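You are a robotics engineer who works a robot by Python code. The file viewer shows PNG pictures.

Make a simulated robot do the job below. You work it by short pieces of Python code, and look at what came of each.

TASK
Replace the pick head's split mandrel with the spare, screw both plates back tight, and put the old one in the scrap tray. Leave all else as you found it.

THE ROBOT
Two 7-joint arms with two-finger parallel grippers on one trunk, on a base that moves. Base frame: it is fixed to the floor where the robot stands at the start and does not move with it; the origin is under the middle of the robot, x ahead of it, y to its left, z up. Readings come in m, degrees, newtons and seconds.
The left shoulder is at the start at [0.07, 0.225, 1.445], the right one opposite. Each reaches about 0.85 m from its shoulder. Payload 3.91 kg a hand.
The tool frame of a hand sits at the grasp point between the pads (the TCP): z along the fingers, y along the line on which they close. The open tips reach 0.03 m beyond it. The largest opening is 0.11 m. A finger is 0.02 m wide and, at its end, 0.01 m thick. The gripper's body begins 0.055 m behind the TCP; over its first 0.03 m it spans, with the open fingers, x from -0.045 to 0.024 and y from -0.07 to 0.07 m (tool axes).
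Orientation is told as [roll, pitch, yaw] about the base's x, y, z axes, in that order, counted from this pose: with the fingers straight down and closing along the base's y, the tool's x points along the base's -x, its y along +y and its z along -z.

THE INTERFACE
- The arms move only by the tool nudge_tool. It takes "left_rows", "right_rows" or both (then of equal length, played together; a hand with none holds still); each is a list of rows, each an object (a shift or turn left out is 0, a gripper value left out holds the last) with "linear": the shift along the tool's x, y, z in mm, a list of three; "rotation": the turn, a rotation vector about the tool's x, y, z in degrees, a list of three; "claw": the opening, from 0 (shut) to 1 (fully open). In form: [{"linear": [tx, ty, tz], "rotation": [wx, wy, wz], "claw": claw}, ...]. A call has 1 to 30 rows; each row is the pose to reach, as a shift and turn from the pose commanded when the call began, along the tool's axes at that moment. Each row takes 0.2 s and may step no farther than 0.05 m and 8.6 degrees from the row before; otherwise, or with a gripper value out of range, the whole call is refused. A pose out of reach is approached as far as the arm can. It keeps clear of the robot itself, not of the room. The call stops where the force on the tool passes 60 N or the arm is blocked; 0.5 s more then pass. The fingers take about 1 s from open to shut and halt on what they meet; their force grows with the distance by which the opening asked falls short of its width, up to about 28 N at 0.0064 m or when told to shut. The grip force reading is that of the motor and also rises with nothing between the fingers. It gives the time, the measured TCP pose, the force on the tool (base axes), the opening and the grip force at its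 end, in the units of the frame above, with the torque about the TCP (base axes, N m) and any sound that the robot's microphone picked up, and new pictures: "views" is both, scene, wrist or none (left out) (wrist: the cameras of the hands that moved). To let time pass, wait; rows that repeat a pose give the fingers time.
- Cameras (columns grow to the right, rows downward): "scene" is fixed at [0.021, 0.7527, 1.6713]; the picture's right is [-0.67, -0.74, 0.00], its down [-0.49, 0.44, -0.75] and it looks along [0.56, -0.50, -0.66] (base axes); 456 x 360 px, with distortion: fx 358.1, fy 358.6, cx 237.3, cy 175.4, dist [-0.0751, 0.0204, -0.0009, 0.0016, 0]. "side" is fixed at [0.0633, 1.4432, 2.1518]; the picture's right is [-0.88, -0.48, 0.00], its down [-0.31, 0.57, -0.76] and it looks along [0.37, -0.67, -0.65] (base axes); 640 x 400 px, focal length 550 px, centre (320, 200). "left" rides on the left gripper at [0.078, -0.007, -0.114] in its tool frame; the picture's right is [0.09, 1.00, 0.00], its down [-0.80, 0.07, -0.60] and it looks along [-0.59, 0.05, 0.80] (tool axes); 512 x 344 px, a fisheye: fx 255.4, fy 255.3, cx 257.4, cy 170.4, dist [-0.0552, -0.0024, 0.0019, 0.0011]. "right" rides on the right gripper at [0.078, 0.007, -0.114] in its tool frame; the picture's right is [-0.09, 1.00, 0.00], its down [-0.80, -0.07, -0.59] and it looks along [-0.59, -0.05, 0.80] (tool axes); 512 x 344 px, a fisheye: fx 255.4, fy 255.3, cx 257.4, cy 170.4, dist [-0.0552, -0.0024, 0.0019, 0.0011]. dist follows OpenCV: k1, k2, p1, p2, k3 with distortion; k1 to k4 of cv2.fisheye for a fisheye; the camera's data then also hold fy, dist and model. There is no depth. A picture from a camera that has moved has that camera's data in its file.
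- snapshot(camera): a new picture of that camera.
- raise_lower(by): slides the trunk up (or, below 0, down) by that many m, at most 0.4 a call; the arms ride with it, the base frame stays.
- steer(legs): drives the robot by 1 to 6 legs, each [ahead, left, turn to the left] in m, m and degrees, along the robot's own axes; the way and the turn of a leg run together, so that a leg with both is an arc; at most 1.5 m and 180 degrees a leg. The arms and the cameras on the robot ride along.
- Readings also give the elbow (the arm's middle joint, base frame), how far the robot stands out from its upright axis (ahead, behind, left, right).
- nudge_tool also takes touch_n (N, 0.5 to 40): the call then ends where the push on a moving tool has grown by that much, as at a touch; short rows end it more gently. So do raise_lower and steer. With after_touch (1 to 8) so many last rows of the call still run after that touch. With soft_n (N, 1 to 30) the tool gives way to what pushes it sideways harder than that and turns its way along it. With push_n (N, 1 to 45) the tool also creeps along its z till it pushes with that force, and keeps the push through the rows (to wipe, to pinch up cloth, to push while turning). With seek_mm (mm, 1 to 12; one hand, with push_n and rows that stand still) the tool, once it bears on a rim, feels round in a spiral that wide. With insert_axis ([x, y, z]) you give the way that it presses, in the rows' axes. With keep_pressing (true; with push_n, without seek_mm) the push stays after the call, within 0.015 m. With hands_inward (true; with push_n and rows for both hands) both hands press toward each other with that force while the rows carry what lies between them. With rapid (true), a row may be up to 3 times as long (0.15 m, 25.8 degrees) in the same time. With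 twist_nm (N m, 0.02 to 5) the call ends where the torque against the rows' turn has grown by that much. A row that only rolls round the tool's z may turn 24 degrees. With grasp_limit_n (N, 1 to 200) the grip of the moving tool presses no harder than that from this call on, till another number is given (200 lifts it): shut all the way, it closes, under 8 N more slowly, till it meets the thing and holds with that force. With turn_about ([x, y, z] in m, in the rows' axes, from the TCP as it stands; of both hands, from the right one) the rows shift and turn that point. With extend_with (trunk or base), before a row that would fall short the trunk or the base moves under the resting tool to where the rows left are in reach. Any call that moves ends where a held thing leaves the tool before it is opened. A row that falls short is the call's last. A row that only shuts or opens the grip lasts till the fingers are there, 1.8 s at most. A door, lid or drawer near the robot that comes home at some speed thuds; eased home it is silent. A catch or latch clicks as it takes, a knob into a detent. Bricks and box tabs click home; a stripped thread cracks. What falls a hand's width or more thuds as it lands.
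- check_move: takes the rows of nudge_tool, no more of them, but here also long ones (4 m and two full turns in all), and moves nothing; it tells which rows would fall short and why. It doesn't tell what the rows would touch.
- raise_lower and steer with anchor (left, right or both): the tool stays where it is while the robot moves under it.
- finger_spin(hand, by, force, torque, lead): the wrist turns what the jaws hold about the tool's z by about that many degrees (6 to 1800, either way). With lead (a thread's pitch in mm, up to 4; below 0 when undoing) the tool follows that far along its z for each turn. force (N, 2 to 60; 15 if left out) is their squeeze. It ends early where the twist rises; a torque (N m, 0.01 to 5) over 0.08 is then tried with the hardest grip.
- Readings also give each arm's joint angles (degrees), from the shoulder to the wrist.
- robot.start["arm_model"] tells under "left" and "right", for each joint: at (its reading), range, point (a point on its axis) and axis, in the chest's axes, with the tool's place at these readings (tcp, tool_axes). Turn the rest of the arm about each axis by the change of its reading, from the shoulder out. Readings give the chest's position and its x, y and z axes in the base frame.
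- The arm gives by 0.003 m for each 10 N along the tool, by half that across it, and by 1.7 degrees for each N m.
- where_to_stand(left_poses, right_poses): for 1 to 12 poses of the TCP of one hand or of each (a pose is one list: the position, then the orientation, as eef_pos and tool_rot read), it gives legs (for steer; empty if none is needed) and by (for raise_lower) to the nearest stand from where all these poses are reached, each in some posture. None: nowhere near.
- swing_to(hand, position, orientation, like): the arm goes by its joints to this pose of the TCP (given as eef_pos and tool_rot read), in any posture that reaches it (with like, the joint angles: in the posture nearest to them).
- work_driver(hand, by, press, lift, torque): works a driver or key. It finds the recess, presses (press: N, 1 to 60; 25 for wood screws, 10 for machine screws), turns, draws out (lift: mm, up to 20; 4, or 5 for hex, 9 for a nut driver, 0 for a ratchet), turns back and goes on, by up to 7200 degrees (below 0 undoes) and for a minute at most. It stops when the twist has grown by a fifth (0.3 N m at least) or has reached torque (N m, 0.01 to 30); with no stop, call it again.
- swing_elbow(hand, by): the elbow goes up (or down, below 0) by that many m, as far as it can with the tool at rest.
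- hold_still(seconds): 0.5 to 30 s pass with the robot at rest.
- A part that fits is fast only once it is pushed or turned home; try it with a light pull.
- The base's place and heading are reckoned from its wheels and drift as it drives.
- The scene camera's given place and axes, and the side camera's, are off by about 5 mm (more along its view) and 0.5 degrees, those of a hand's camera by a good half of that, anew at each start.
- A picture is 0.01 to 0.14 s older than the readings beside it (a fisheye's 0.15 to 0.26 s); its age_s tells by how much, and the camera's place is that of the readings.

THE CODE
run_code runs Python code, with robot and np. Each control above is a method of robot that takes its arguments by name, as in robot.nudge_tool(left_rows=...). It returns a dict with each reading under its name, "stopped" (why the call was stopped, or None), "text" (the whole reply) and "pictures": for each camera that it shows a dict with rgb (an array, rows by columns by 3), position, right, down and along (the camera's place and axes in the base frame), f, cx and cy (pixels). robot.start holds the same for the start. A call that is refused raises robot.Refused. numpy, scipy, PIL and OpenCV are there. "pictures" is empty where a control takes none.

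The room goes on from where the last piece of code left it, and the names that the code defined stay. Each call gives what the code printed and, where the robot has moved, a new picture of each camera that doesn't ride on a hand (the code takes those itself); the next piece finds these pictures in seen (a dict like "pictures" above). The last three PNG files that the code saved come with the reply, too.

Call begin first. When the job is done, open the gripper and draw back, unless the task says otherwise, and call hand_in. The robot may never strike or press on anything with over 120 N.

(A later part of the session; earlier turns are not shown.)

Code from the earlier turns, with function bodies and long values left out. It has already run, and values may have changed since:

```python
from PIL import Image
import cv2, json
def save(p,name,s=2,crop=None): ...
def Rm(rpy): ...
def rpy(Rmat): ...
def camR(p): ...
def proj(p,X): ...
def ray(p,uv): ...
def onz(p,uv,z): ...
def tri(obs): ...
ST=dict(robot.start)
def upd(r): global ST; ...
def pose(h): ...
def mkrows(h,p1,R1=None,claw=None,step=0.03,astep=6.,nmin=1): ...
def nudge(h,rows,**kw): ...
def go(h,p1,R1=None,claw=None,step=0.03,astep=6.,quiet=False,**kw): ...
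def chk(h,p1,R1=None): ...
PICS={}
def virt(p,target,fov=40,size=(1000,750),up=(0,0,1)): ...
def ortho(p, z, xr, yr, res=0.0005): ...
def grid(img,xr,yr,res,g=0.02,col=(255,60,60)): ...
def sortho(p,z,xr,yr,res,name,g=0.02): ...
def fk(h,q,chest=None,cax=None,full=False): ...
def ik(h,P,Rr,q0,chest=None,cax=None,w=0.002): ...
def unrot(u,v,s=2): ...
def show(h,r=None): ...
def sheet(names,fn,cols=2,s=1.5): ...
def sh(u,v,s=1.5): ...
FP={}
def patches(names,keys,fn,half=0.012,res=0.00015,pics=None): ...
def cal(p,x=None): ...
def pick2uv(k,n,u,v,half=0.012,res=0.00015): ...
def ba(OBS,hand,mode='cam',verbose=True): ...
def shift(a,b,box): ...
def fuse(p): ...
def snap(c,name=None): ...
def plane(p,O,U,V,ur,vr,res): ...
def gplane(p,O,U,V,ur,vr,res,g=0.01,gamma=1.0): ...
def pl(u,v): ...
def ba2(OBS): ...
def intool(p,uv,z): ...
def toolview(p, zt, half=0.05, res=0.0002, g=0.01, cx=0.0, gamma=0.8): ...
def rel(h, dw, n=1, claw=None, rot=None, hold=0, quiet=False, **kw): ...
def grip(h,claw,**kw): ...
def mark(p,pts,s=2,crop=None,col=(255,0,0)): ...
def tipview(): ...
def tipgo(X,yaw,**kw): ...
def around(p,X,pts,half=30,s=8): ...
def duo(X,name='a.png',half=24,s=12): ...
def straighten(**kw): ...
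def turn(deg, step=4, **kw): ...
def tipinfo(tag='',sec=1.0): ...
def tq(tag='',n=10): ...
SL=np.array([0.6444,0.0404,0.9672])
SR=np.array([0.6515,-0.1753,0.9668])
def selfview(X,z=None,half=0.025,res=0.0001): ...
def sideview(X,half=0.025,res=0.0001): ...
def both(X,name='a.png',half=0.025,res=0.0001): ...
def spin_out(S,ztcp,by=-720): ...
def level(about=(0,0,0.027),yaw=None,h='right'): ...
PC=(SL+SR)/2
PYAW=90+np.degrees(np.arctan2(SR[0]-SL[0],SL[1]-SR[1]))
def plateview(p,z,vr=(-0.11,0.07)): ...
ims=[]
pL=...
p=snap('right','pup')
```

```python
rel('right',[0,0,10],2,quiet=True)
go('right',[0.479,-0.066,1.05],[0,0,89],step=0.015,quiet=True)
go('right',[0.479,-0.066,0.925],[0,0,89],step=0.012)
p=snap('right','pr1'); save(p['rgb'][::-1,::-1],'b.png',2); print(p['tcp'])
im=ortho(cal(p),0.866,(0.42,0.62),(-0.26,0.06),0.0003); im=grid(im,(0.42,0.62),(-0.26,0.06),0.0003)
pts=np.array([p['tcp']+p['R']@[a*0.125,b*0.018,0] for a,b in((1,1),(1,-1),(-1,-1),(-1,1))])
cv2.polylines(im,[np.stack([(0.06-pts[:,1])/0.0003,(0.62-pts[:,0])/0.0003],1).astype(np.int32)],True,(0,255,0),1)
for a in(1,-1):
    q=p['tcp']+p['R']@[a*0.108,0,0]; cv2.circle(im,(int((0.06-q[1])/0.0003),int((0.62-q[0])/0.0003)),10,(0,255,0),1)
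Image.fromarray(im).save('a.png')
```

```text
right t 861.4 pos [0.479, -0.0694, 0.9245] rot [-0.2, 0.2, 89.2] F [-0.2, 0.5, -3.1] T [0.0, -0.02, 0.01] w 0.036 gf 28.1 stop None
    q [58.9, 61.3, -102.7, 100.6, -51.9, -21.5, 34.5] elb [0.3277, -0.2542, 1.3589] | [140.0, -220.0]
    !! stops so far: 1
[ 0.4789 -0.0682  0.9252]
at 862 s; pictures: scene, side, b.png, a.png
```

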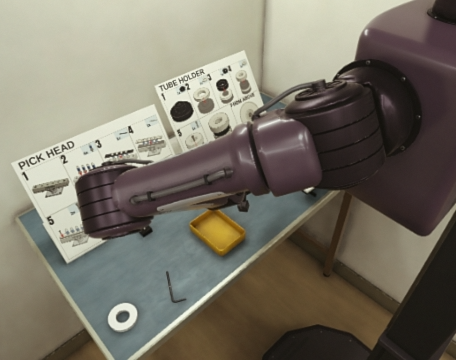

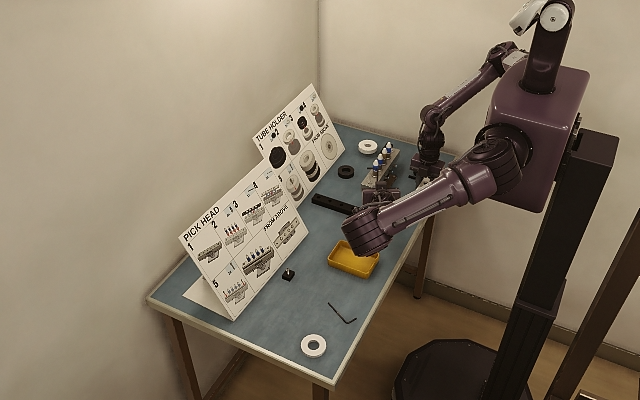

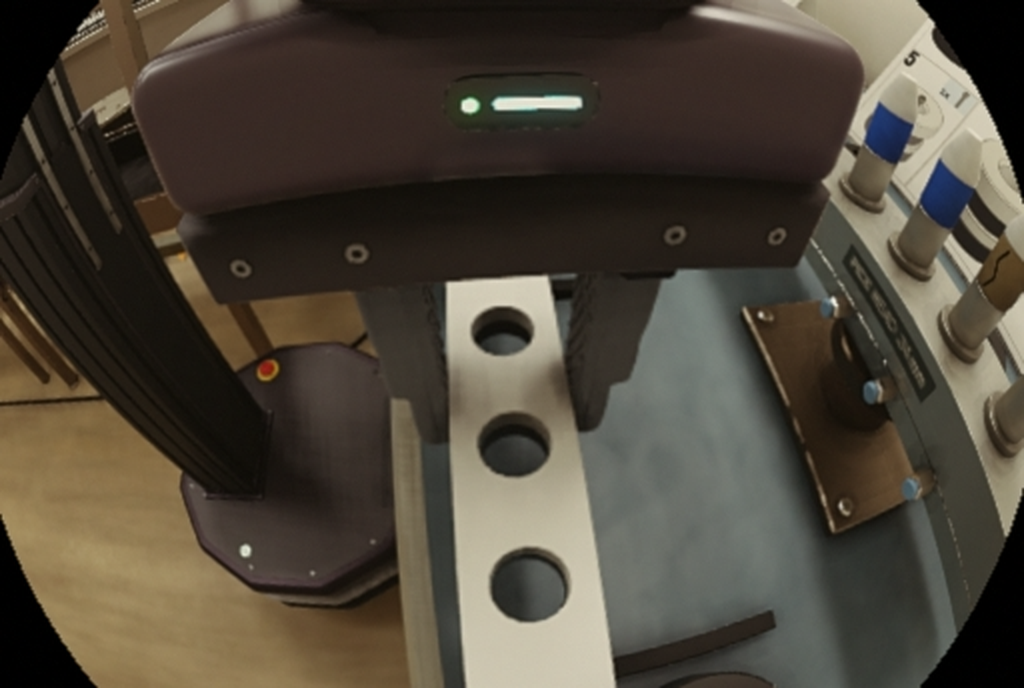

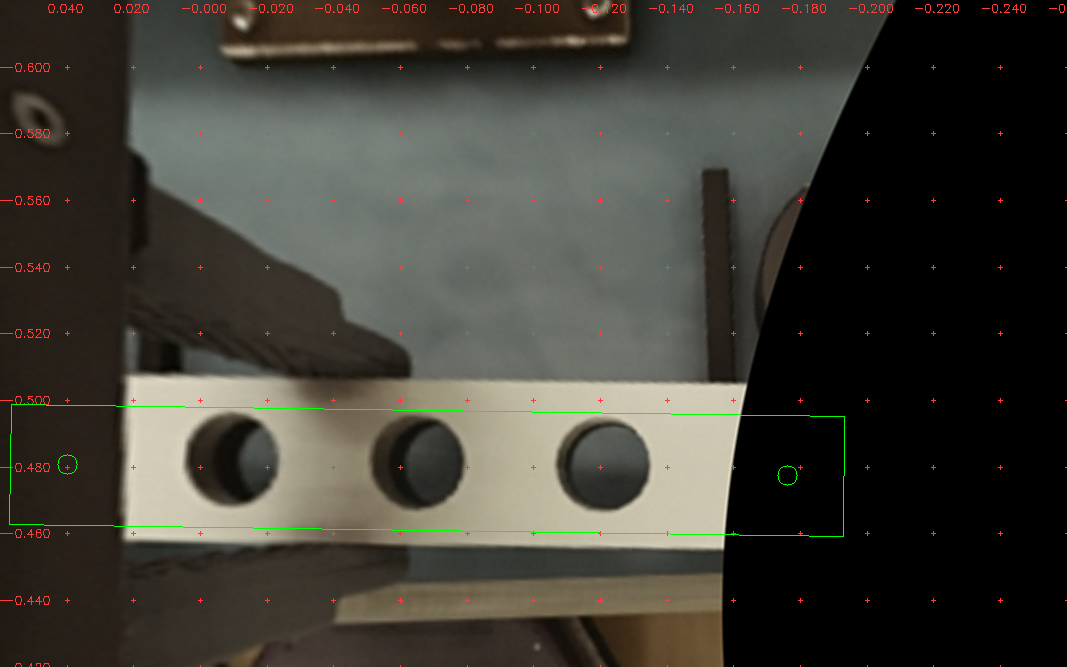

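```python
rel('right',[0,5,-12],4,hold=1)
r=rel('right',[0,0,-24],26,touch_n=3)
r=upd(robot.hold_still(seconds=1)); show('right',r)
```

```text
right t 862.9 pos [0.4792, -0.0641, 0.913] rot [-0.2, 0.2, 89.2] F [0.2, -0.5, -2.7] T [0.0, -0.03, -0.02] w 0.036 gf 28.4 stop None
    q [57.8, 59.8, -103.0, 98.9, -50.6, -21.8, 34.2] elb [0.3316, -0.246, 1.3483] | [140.0, -220.0]
    !! stops so far: 1
right t 867.4 pos [0.4792, -0.0627, 0.897] rot [-0.2, 0.2, 89.2] F [0.2, -0.6, -2.1] T [-0.01, 0.01, -0.02] w 0.036 gf 28.9 stop stopped in row 20 (right hand): the force on the tool changed by as much as was asked; the commanded pose now lies on the row's line, as far along as the tool got
    q [56.1, 57.9, -103.3, 95.9, -48.4, -21.6, 32.9] elb [0.3352, -0.2416, 1.3426] | [150.0, -220.0]
    !! stops so far: 1
    !! stopped in row 20 (right hand): the force on the tool changed by as much as was asked; the commanded pose now lies on the row's line, as far along as the tool got
right t 868.4 pos [0.4792, -0.0626, 0.8971] rot [-0.2, 0.2, 89.2] F [0.0, 0.2, -3.0] T [0.0, 0.0, -0.03] w 0.036 gf 27.6 stop None
    q [56.1, 57.9, -103.3, 95.9, -48.4, -21.6, 32.9] elb [0.3352, -0.2416, 1.3426] | None
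    !! stops so far: 1
at 868 s; pictures: scene, side
```

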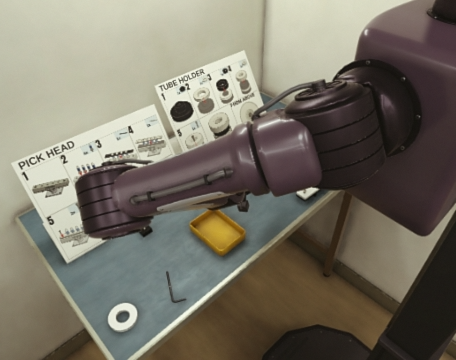

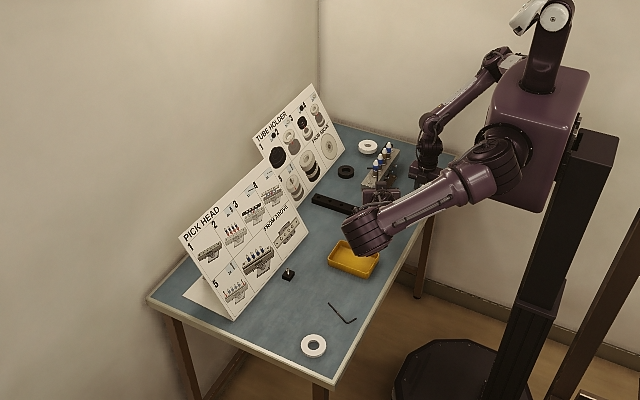

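```python
def settle(h,target,maxn=8,dz=0.35):
    for i in range(maxn):
        r=upd(robot.hold_still(seconds=0.8)); print('  ',r[h+'_eef_pos'],r[h+'_force'],r[h+'_wrist_torque'])
        if r[h+'_force'][2]>target: return True
        rel(h,[0,0,-dz],1,quiet=True)
    return False
ok=settle('right',0.0)
if ok:
    p=snap('right','prail'); PRAIL=(p['tcp'].copy(),p['R'].copy()); print(p['tcp'],rpy(p['R']))
    grip('right',0.5)
    rel('right',[0,0,100],8)
    p=snap('right','pr2'); save(p['rgb'][::-1,::-1],'b.png',2)
```

```text
[0.4792, -0.0626, 0.8971] [0.0, 0.3, -2.1] [-0.01, 0.0, 0.0]
   [0.4791, -0.0621, 0.8971] [0.0, -0.6, -2.9] [0.02, 0.02, 0.01]
   [0.479, -0.0622, 0.8971] [-0.2, 0.1, -1.2] [0.0, 0.03, 0.03]
   [0.479, -0.0622, 0.8971] [0.4, -0.2, -2.0] [0.03, 0.03, 0.02]
   [0.479, -0.0622, 0.8971] [0.7, -0.5, -1.6] [0.01, -0.01, 0.01]
   [0.4788, -0.0641, 0.8976] [0.1, 0.0, -0.5] [0.08, 0.05, 0.01]
   [0.4789, -0.0641, 0.8976] [-0.5, 0.8, 0.3] [-0.11, 0.07, 0.0]
[ 0.4789 -0.0639  0.8968] [-0.136   0.034  88.6318]
right t 877.8 pos [0.4803, -0.0628, 0.8946] rot [-0.1, 0.0, 88.6] F [-0.3, -0.3, 0.2] T [-0.02, -0.02, -0.03] w 0.0548 gf 0.2 stop None
    q [55.9, 57.9, -103.2, 95.6, -48.2, -21.3, 33.1] elb [0.3333, -0.2413, 1.3427] | [150.0, -220.0]
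    !! stops so far: 1
right t 879.9 pos [0.4771, -0.065, 0.9955] rot [-0.1, 0.0, 88.6] F [-0.9, 0.1, -0.6] T [0.02, 0.0, 0.02] w 0.0548 gf 0.0 stop None
    q [63.7, 67.5, -96.8, 111.4, -63.5, -20.3, 41.1] elb [0.3106, -0.2654, 1.3829] | [130.0, -220.0]
    !! stops so far: 1
at 880 s; pictures: scene, side, b.png
```

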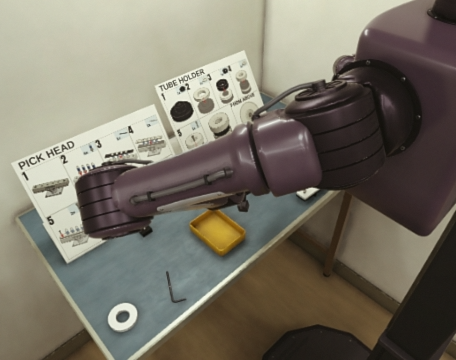

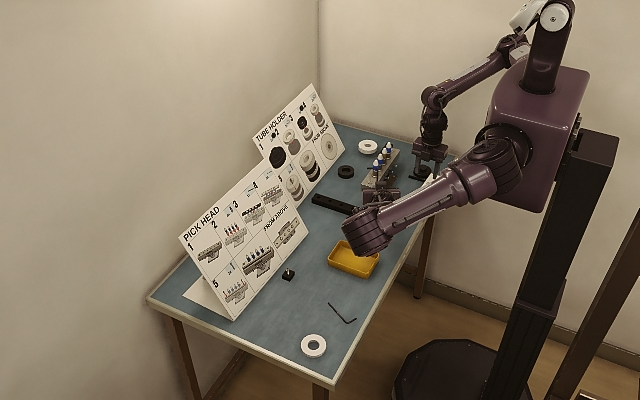

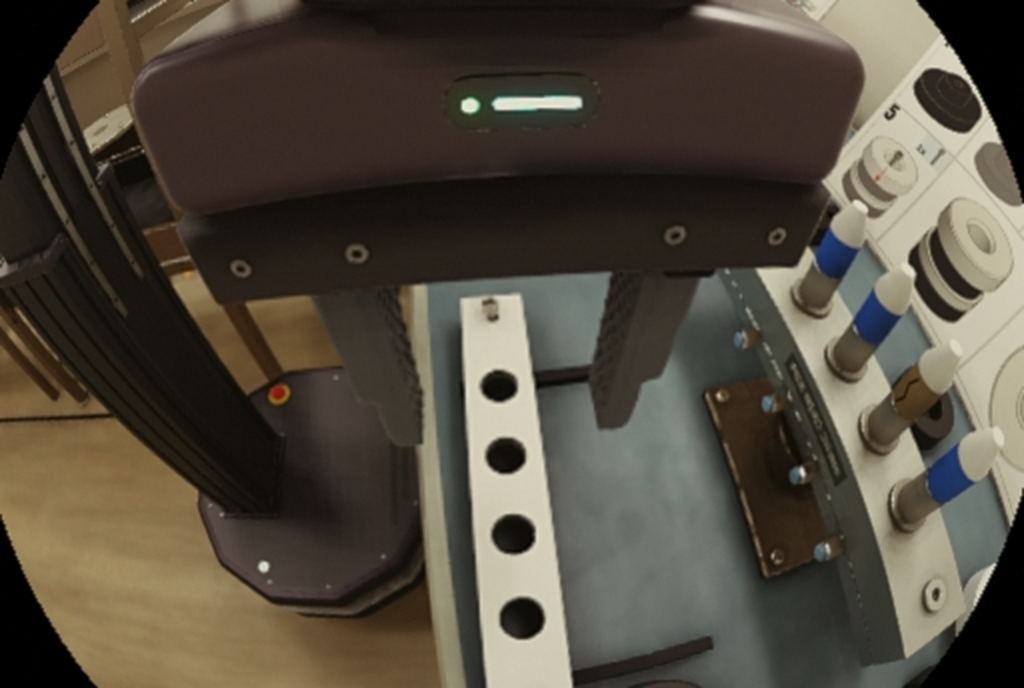

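```python
ax=(SR-SL); ax[2]=0; ax/=np.linalg.norm(ax)
M=[np.r_[(PC+ax*d)[:2],1.006] for d in(-0.06,-0.02,0.02,0.06)]; print(M)
rel('right',[0,0,65],3,quiet=True)
go('right',[M[2][0],M[2][1],1.06],[0,0,PYAW],claw=0.33,quiet=True)
p0=snap('right','m0')
go('right',[M[2][0],M[2][1],1.0],[0,0,PYAW],claw=0.33,step=0.012,touch_n=4)
p=snap('right','m1'); print(p['tcp'])
Image.fromarray(np.hstack([toolview(p0,p0['tcp'][2]-1.006,0.05,0.0002,0.01,0.01),toolview(p,p['tcp'][2]-1.006,0.05,0.0002,0.01,0.01),toolview(p,p['tcp'][2]-0.943,0.05,0.0002,0.01,0.01)])).save('a.png')
pL=snap('left'); save(pL['rgb'][::-1,::-1],'b.png',5,(200,200,360,344))
```

```text
[array([ 0.646 , -0.0075,  1.006 ]), array([ 0.6473, -0.0475,  1.006 ]), array([ 0.6486, -0.0874,  1.006 ]), array([ 0.6499, -0.1274,  1.006 ])]
right t 887.1 pos [0.6497, -0.0879, 0.9984] rot [-0.2, -0.1, 92.0] F [0.2, 0.1, 0.4] T [-0.02, 0.0, -0.01] w 0.0369 gf 0.0 stop None
    q [72.8, 46.3, -96.2, 72.1, -68.2, -5.7, 23.4] elb [0.4011, -0.2011, 1.3705] | [160.0, -210.0]
    !! stops so far: 1
[ 0.6481 -0.0878  0.9997]
at 888 s; pictures: scene, side, a.png, b.png
```

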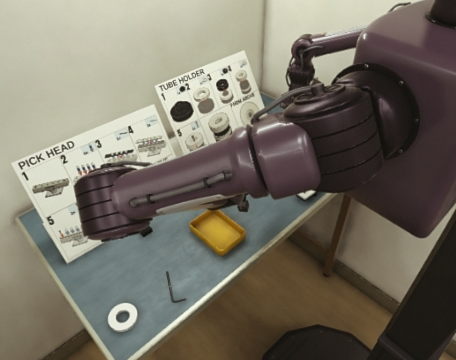

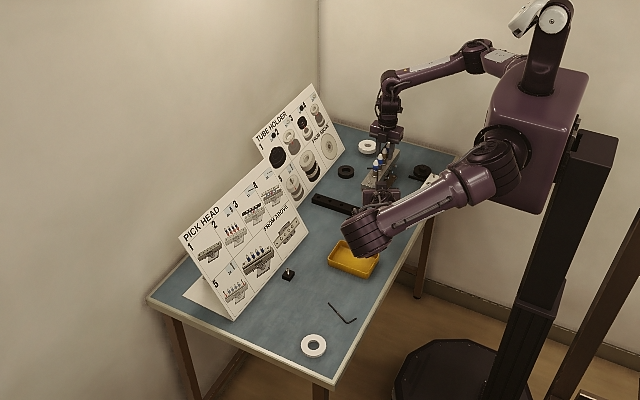

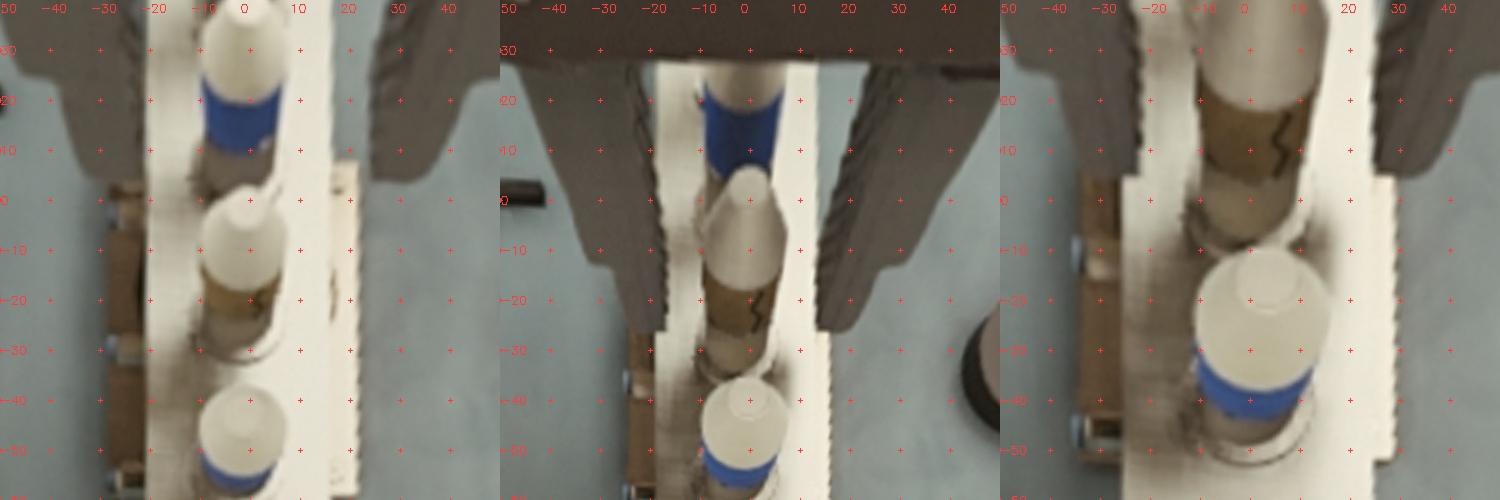

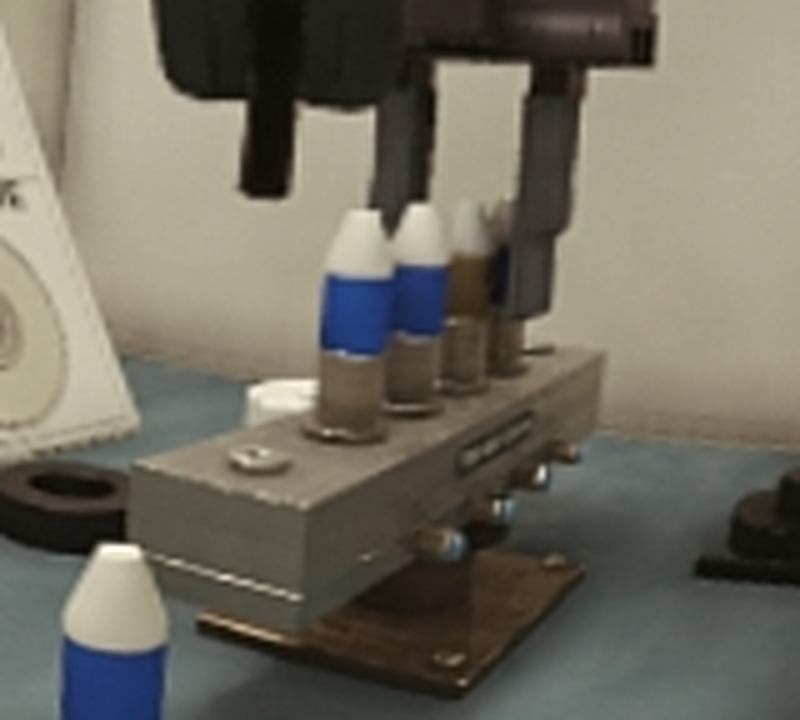

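```python
nudge('right',[{'linear':[-0.5,0.4,4]},{'linear':[-0.5,0.4,8],'claw':0.22},{'linear':[-0.5,0.4,8],'claw':0.22}])
grip('right',0.0)
p=snap('right','mg'); MGRIP=(p['tcp'].copy(),p['R'].copy()); print(p['tcp'],ST['right_force'])
ims=[]
for k in range(3):
    r=rel('right',[0,0,12],10,touch_n=10,quiet=True); st=r['stopped']
    r=upd(robot.hold_still(seconds=0.6)); print(r['right_eef_pos'],r['right_force'],r['right_wrist_torque'],r['right_grip_width'],st)
    pL=snap('left'); ims.append(cv2.resize(pL['rgb'][::-1,::-1][200:320,250:350],None,fx=5,fy=5,interpolation=cv2.INTER_CUBIC))
    if st: break
Image.fromarray(np.hstack(ims)).save('a.png')
```

```text
right t 890.7 pos [0.6482, -0.0868, 0.9916] rot [-0.2, -0.2, 92.0] F [0.0, 0.1, -0.3] T [0.0, 0.01, 0.03] w 0.0186 gf 27.6 stop None
    q [72.1, 45.8, -96.3, 71.3, -67.4, -5.8, 23.1] elb [0.4044, -0.1969, 1.3674] | [160.0, -210.0]
    !! stops so far: 1
[ 0.6485 -0.0868  0.9923] [0.4, 0.7, 0.7]
[0.6474, -0.0879, 1.0028] [1.6, 0.5, -0.5] [-0.01, -0.12, -0.03] 0.0186 None
[0.6473, -0.0881, 1.0164] [0.4, 0.5, -0.4] [0.0, 0.03, -0.01] 0.0186 None
[0.6467, -0.0875, 1.0271] [-0.8, 0.3, -0.7] [0.01, -0.01, -0.01] 0.0186 None
at 902 s; pictures: scene, side, a.png
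```

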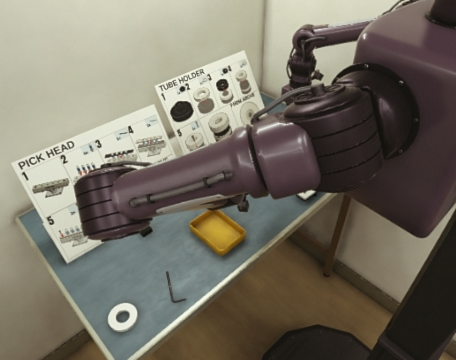

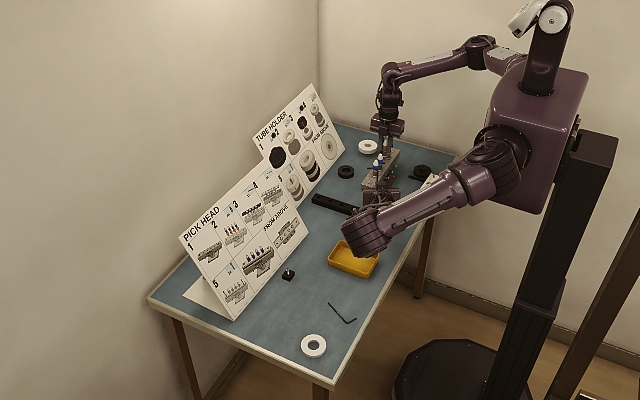

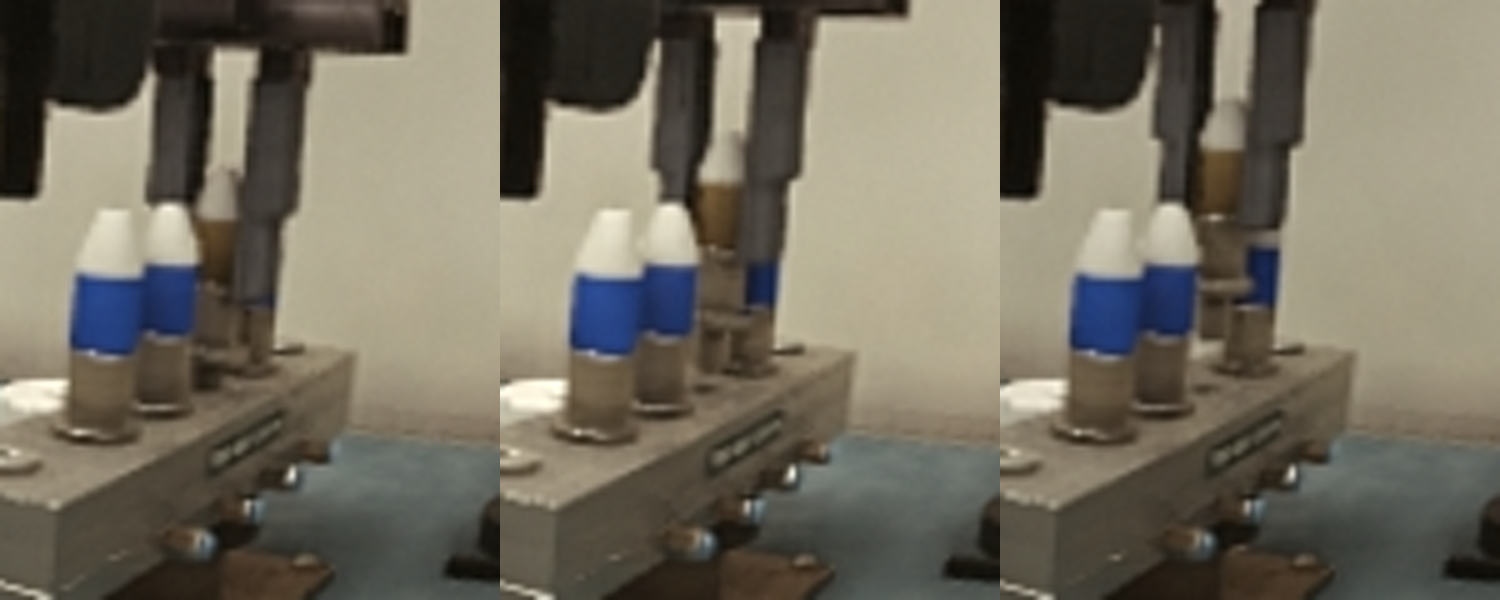

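```python
rel('right',[0,0,70],5,quiet=True)
go('right',[0.56,-0.02,1.09],[0,0,PYAW],step=0.02)
chk('left',[0.56,0.60,1.10],[0,-60,0])
go('left',[0.55,0.40,1.08],[0,-65,-35],step=0.02,astep=4,quiet=True)
go('left',[0.60,0.62,1.10],[0,-60,0],step=0.02,astep=4)
xr,yr=(0.44,0.68),(0.24,0.46)
Image.fromarray(np.hstack([grid(ortho(cal(PICS[n]),0.89,xr,yr,0.0005),xr,yr,0.0005) for n in('l1','k1','ho1')])).save('a.png')
```

```text
right t 904.6 pos [0.5592, -0.0201, 1.0906] rot [-0.1, -0.1, 92.0] F [0.2, 0.0, -0.9] T [0.0, -0.04, -0.02] w 0.0186 gf 28.1 stop None
    q [91.8, 54.5, -109.5, 107.5, -72.2, -4.5, 50.3] elb [0.3796, -0.2302, 1.4438] | [120.0, -230.0]
    !! stops so far: 1
every row is in reach
left t 911.4 pos [0.5979, 0.6196, 1.1004] rot [0.2, -59.7, 0.2] F [0.3, -0.4, 0.5] T [0.01, 0.01, 0.02] w 0.0049 gf 17.8 stop None
    q [58.1, 91.3, -108.4, 116.9, 22.1, -24.3, 80.2] elb [0.1981, 0.7526, 1.4307] | [250.0, -90.0]
    !! stops so far: 1
at 911 s; pictures: scene, side, a.png
```

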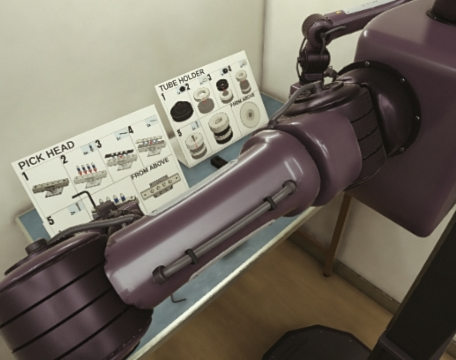

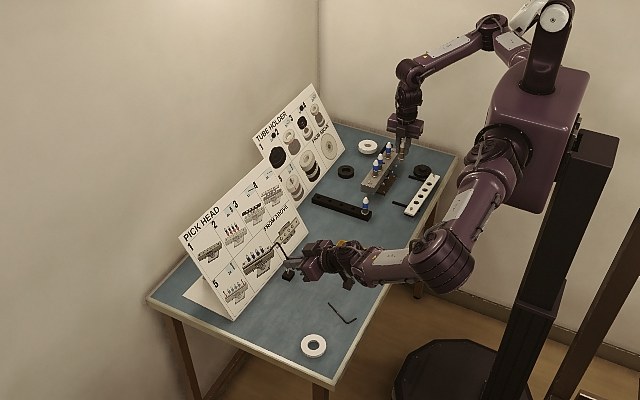

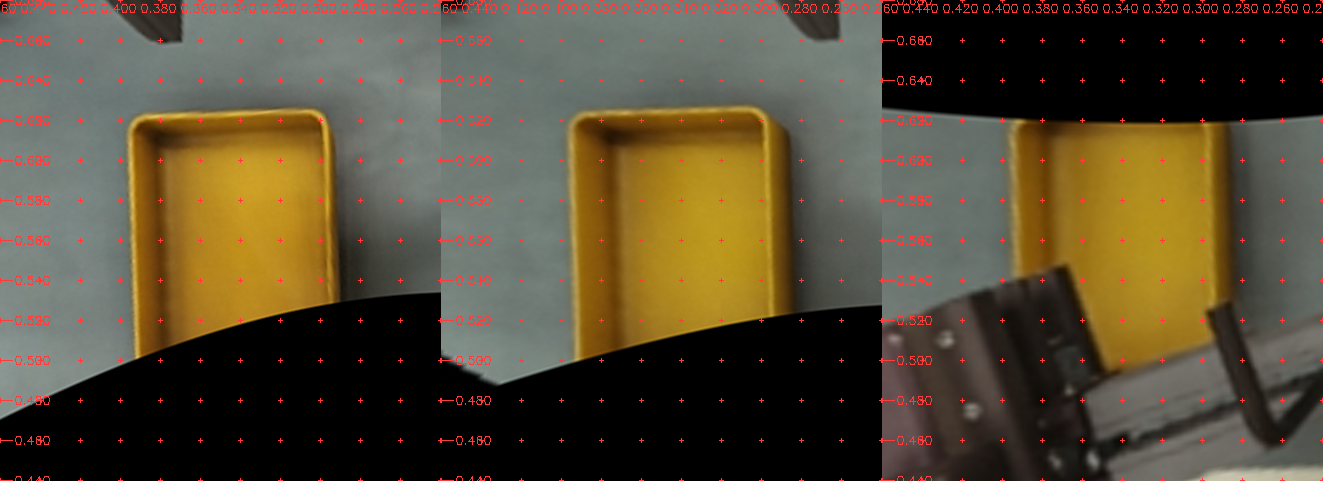

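```python
az=30; RT=Rm([0,52,180+az]); print(RT[:,2],RT[:,0])
tipT=np.array([0.555+0.04*np.cos(np.radians(az)),0.344+0.03*np.sin(np.radians(az)),0.870])
PT=tipT-RT[:,2]*0.069; print(PT)
go('right',[0.53,0.10,1.08],[0,10,170],step=0.02,astep=6)
chk('right',PT+[0,0,0.10],RT)
chk('right',PT,RT)
```

```text
[ 0.6824  0.394  -0.6157] [0.5332 0.3078 0.788 ]
[0.5426 0.3318 0.9125]
right t 915.4 pos [0.5291, 0.0978, 1.0808] rot [0.0, 9.7, 169.8] F [-0.2, 1.0, -1.3] T [0.0, 0.05, 0.03] w 0.0186 gf 28.4 stop None
    q [93.8, 35.7, -115.5, 116.4, -67.4, -17.4, -1.2] elb [0.4444, -0.1557, 1.4569] | [180.0, -180.0]
    !! stops so far: 1
every row is in reach
every row is in reach
at 915 s; pictures: scene, side
```

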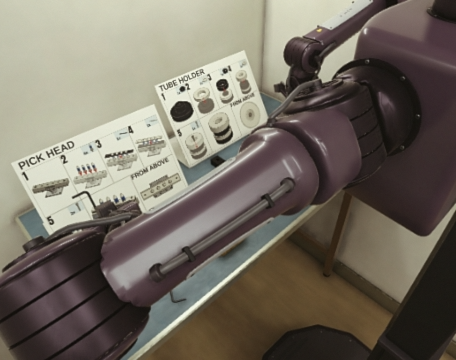

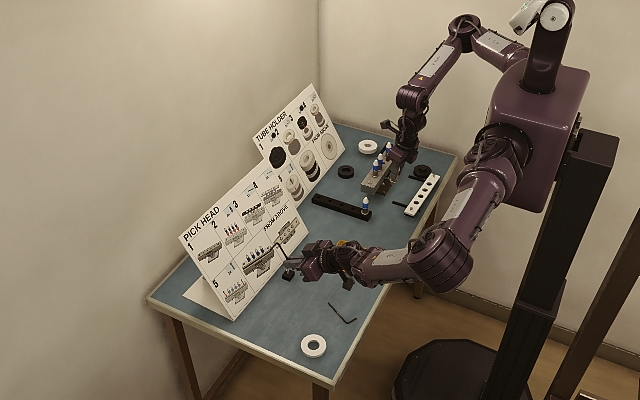

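```python
go('right',PT+[0,0,0.10],RT,step=0.02,astep=5)
p0=snap('right','tr0')
go('right',PT+[0,0,0.02],RT,step=0.012,touch_n=4)
p=snap('right','tr1')
Image.fromarray(np.vstack([mark(p0,[tipT],2,(0,0,512,230)),mark(p,[tipT,p['tcp']+p['R'][:,2]*0.069],2,(0,0,512,230))])).save('a.png')
```

```text
right t 918.6 pos [0.5432, 0.3312, 1.0118] rot [0.4, 52.0, -149.6] F [-0.1, -0.9, -2.0] T [-0.02, 0.0, -0.01] w 0.0186 gf 28.1 stop None
    q [87.8, -6.2, -140.6, 100.2, -13.9, -58.4, -33.9] elb [0.488, 0.0484, 1.4152] | [350.0, -150.0]
    !! stops so far: 1
right t 922.7 pos [0.5419, 0.3334, 0.9327] rot [-0.4, 52.3, -150.3] F [1.0, 0.2, -0.6] T [-0.02, 0.03, -0.01] w 0.0186 gf 28.1 stop None
    q [73.9, -7.1, -146.5, 85.7, 2.7, -56.2, -48.4] elb [0.47, 0.05, 1.3426] | [330.0, -120.0]
    !! stops so far: 1
at 923 s; pictures: scene, side, a.png
```

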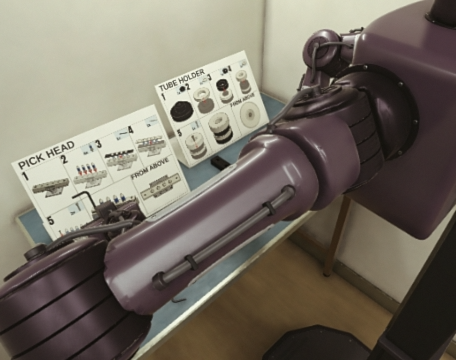

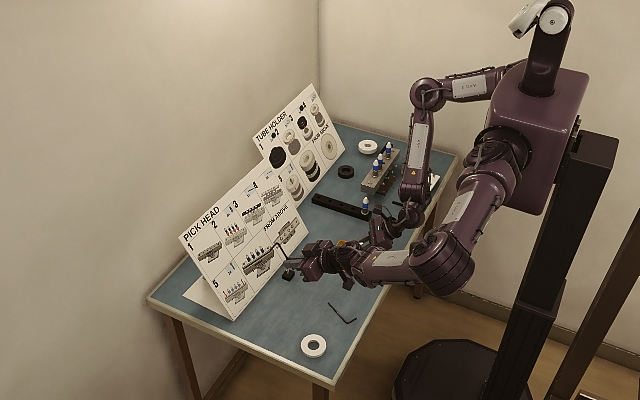

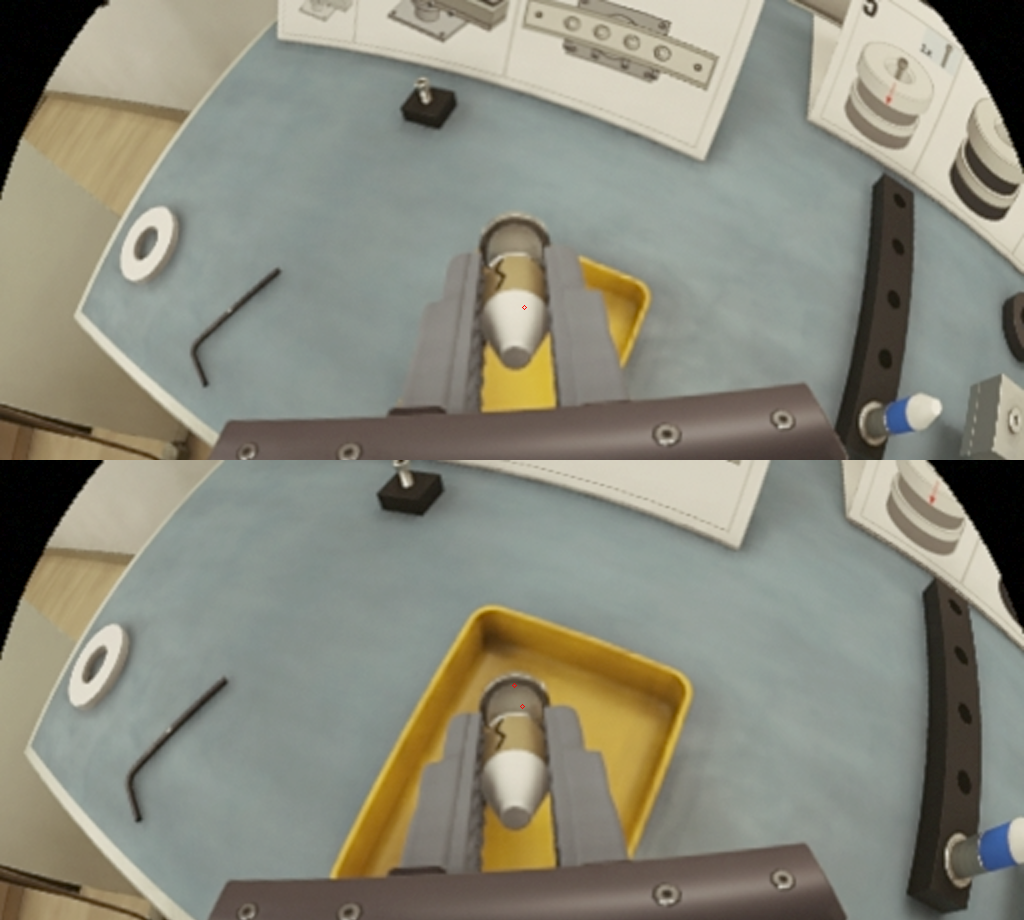

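```python
r=rel('right',[0,0,-28],24,touch_n=2.5)
if r['stopped']:
    r=nudge('right',[{'claw':0.2},{'claw':0.25},{'claw':0.3},{'claw':0.3}]); show('right',r)
    upd(robot.hold_still(seconds=2))
    p0=snap('right','tr2')
    rel('right',[0,0,90],8)
    p=snap('right','tr3')
    Image.fromarray(np.vstack([mark(p0,[],2,(0,0,512,230)),mark(p,[],2,(0,0,512,230))])).save('a.png')
```

```text
right t 928.0 pos [0.5439, 0.3315, 0.909] rot [-0.3, 52.3, -150.1] F [0.3, -1.1, -0.8] T [0.0, 0.0, 0.01] w 0.0186 gf 28.0 stop stopped in row 21 (right hand): the force on the tool changed by as much as was asked; the commanded pose now lies on the row's line, as far along as the tool got
    q [56.7, 5.6, -131.8, 79.6, 20.5, -50.3, -85.3] elb [0.4325, -0.0137, 1.2659] | [260.0, -120.0]
    !! stops so far: 1
    !! stopped in row 21 (right hand): the force on the tool changed by as much as was asked; the commanded pose now lies on the row's line, as far along as the tool got
right t 929.2 pos [0.5436, 0.3315, 0.9095] rot [-0.2, 52.0, -150.0] F [-0.3, 0.1, 0.6] T [0.05, 0.0, -0.01] w 0.0332 gf 0.0 stop None
    q [56.7, 5.7, -131.5, 79.7, 19.9, -50.4, -85.3] elb [0.4325, -0.0137, 1.2659] | [260.0, -120.0]
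    !! stops so far: 1
right t 933.8 pos [0.5446, 0.3326, 0.9993] rot [-0.1, 51.9, -150.1] F [-0.6, -0.4, -0.9] T [-0.02, -0.01, 0.01] w 0.0332 gf 0.1 stop None
    q [64.5, 13.6, -123.5, 98.2, 11.9, -57.8, -86.9] elb [0.4527, -0.0511, 1.3011] | [260.0, -150.0]
    !! stops so far: 1
at 934 s; pictures: scene, side, a.png
```

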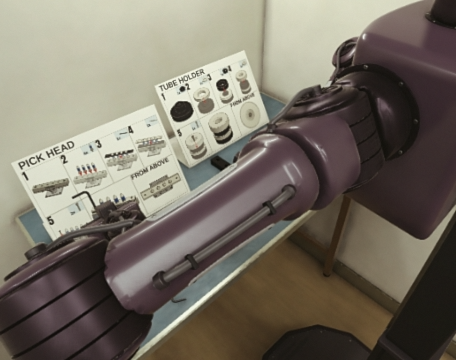

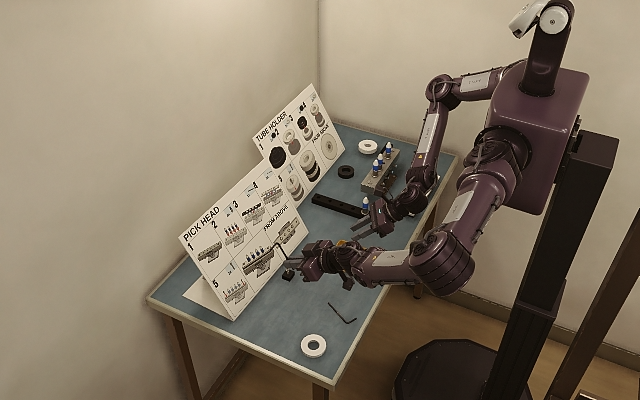

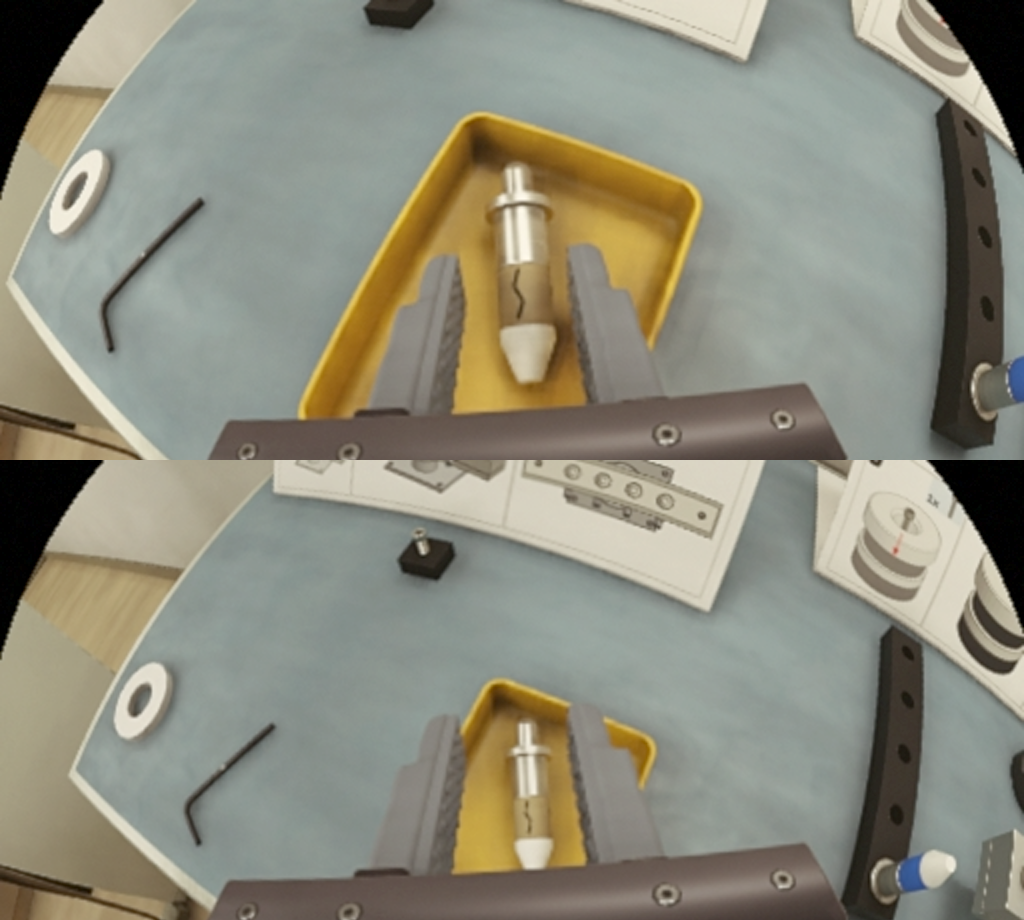

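```python
go('right',[0.56,0.12,1.08],[0,0,150],step=0.025,astep=6,claw=0.4)
go('right',[M[2][0]+0.02,M[2][1],1.055],[0,0,0],astep=8,claw=0.6)
p0=snap('right','sock')
xr,yr=(0.61,0.69),(-0.20,0.07)
Image.fromarray(grid(ortho(cal(p0),0.940,xr,yr,0.0002),xr,yr,0.0002,0.01)).save('a.png')
go('right',[FP['sp'][0],FP['sp'][1],1.05],[0,0,PYAW],astep=8,claw=0.33,quiet=True)
go('right',[FP['sp'][0],FP['sp'][1],0.99],[0,0,PYAW],claw=0.33,step=0.015,quiet=True)
p0=snap('right','sp0')
go('right',[FP['sp'][0],FP['sp'][1],0.942],[0,0,PYAW],claw=0.33,step=0.012,touch_n=4)
p=snap('right','sp1'); print(p['tcp'])
Image.fromarray(np.hstack([toolview(p0,p0['tcp'][2]-0.949,0.04,0.00016,0.01,0.01),toolview(p,p['tcp'][2]-0.949,0.04,0.00016,0.01,0.01),toolview(p,p['tcp'][2]-0.886,0.04,0.00016,0.01,0.01)])).save('b.png')
```

```text
right t 938.0 pos [0.56, 0.1201, 1.0791] rot [-0.1, -0.4, 150.1] F [-0.2, 0.0, 0.5] T [0.01, 0.0, 0.02] w 0.0444 gf 0.2 stop None
    q [80.3, 32.9, -96.0, 100.6, -80.0, -9.9, 7.0] elb [0.451, -0.1421, 1.3972] | [160.0, -200.0]
    !! stops so far: 1
right t 942.4 pos [0.6676, -0.089, 1.0566] rot [-0.2, -0.5, 0.2] F [-0.9, 0.3, -0.8] T [0.02, 0.01, 0.03] w 0.0667 gf 0.0 stop None
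    q [78.8, 46.4, -94.3, 72.5, -75.2, -4.1, 115.8] elb [0.4103, -0.2002, 1.3936] | [60.0, -310.0]
    !! stops so far: 1
right t 950.0 pos [0.6134, 0.1329, 0.9445] rot [0.2, -0.2, 92.0] F [0.0, -0.3, -0.4] T [-0.03, -0.01, 0.0] w 0.0364 gf 0.0 stop None
    q [73.2, 18.8, -109.5, 71.1, -61.2, -7.1, 51.2] elb [0.4677, -0.0741, 1.346] | [290.0, -240.0]
    !! stops so far: 1
[0.6143 0.1327 0.9439]
at 950 s; pictures: scene, side, a.png, b.png
```

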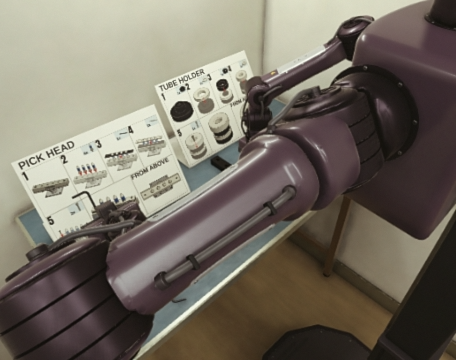

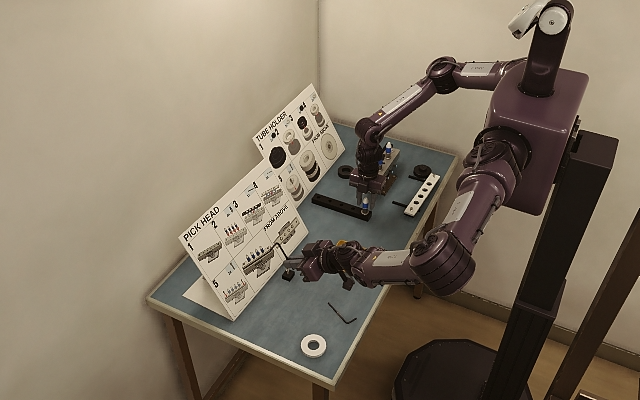

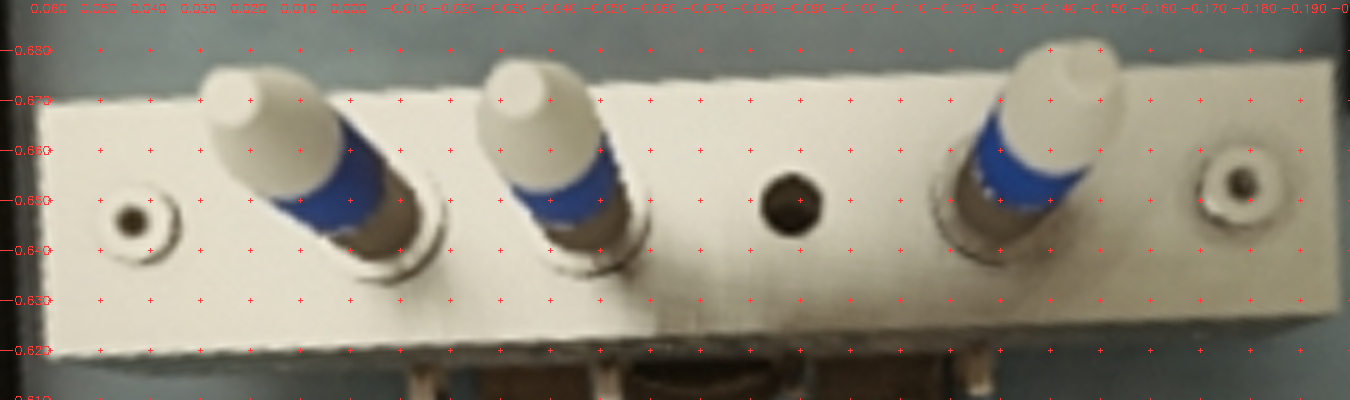

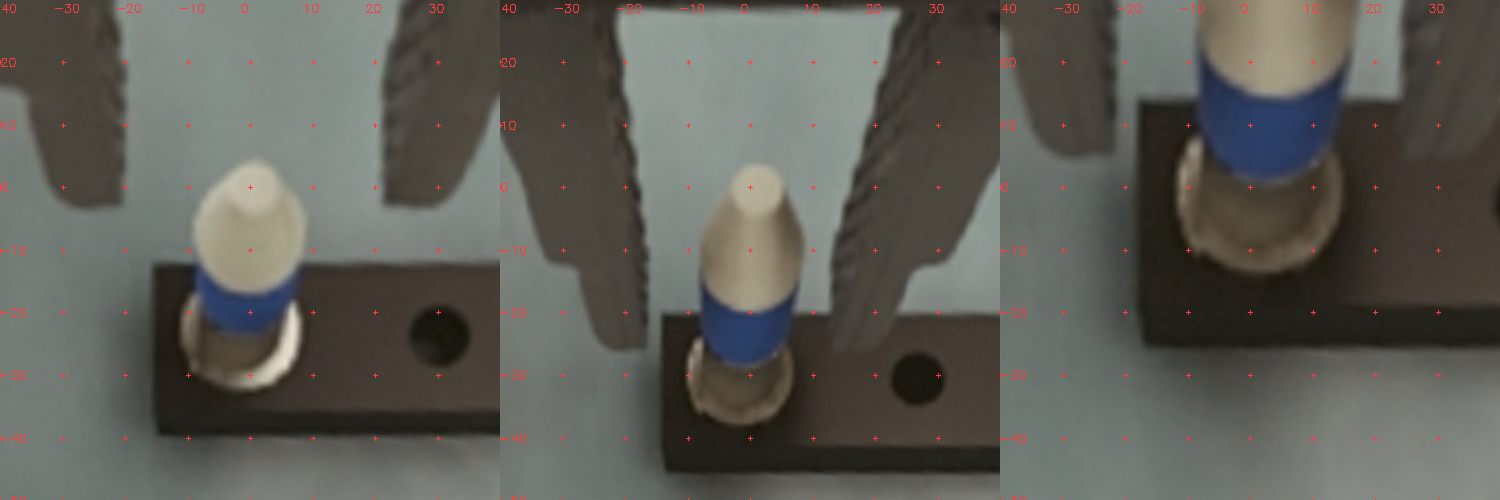

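```python
nudge('right',[{'linear':[0.4,-1.3,4]},{'linear':[0.4,-1.3,9],'claw':0.22},{'linear':[0.4,-1.3,9],'claw':0.22}])
grip('right',0.0)
p=snap('right','sg'); print(p['tcp'],ST['right_force'])
for k in range(2):
    r=rel('right',[0,0,14],10,touch_n=6,quiet=True); st=r['stopped']
    r=upd(robot.hold_still(seconds=0.6)); print(r['right_eef_pos'],r['right_force'],r['right_wrist_torque'],r['right_grip_width'],st)
    if st: break
p=snap('right','sg2')
pm=PICS['tr0']
Image.fromarray(np.hstack([toolview(q,z,0.03,0.00016,0.005) for q,z in((p,-0.015),(p,0.049),(pm,-0.015),(pm,0.049))])).save('b.png')
save(p['rgb'][::-1,::-1],'a.png',2)
```

```text
right t 952.5 pos [0.616, 0.131, 0.9343] rot [0.3, -0.2, 92.0] F [-0.4, -0.4, -0.5] T [0.04, 0.01, 0.0] w 0.0184 gf 27.8 stop None
    q [72.2, 17.7, -109.9, 68.8, -60.3, -6.9, 50.2] elb [0.4687, -0.0734, 1.3409] | [280.0, -240.0]
    !! stops so far: 1
[0.6153 0.1323 0.9346] [0.2, -0.4, -0.2]
[0.6171, 0.1321, 0.9499] [-0.3, -0.6, 0.1] [0.01, 0.01, -0.02] 0.0184 None
[0.6158, 0.1331, 0.9632] [0.0, -1.0, -0.1] [0.02, -0.03, -0.01] 0.0184 None
at 959 s; pictures: scene, side, b.png, a.png
```

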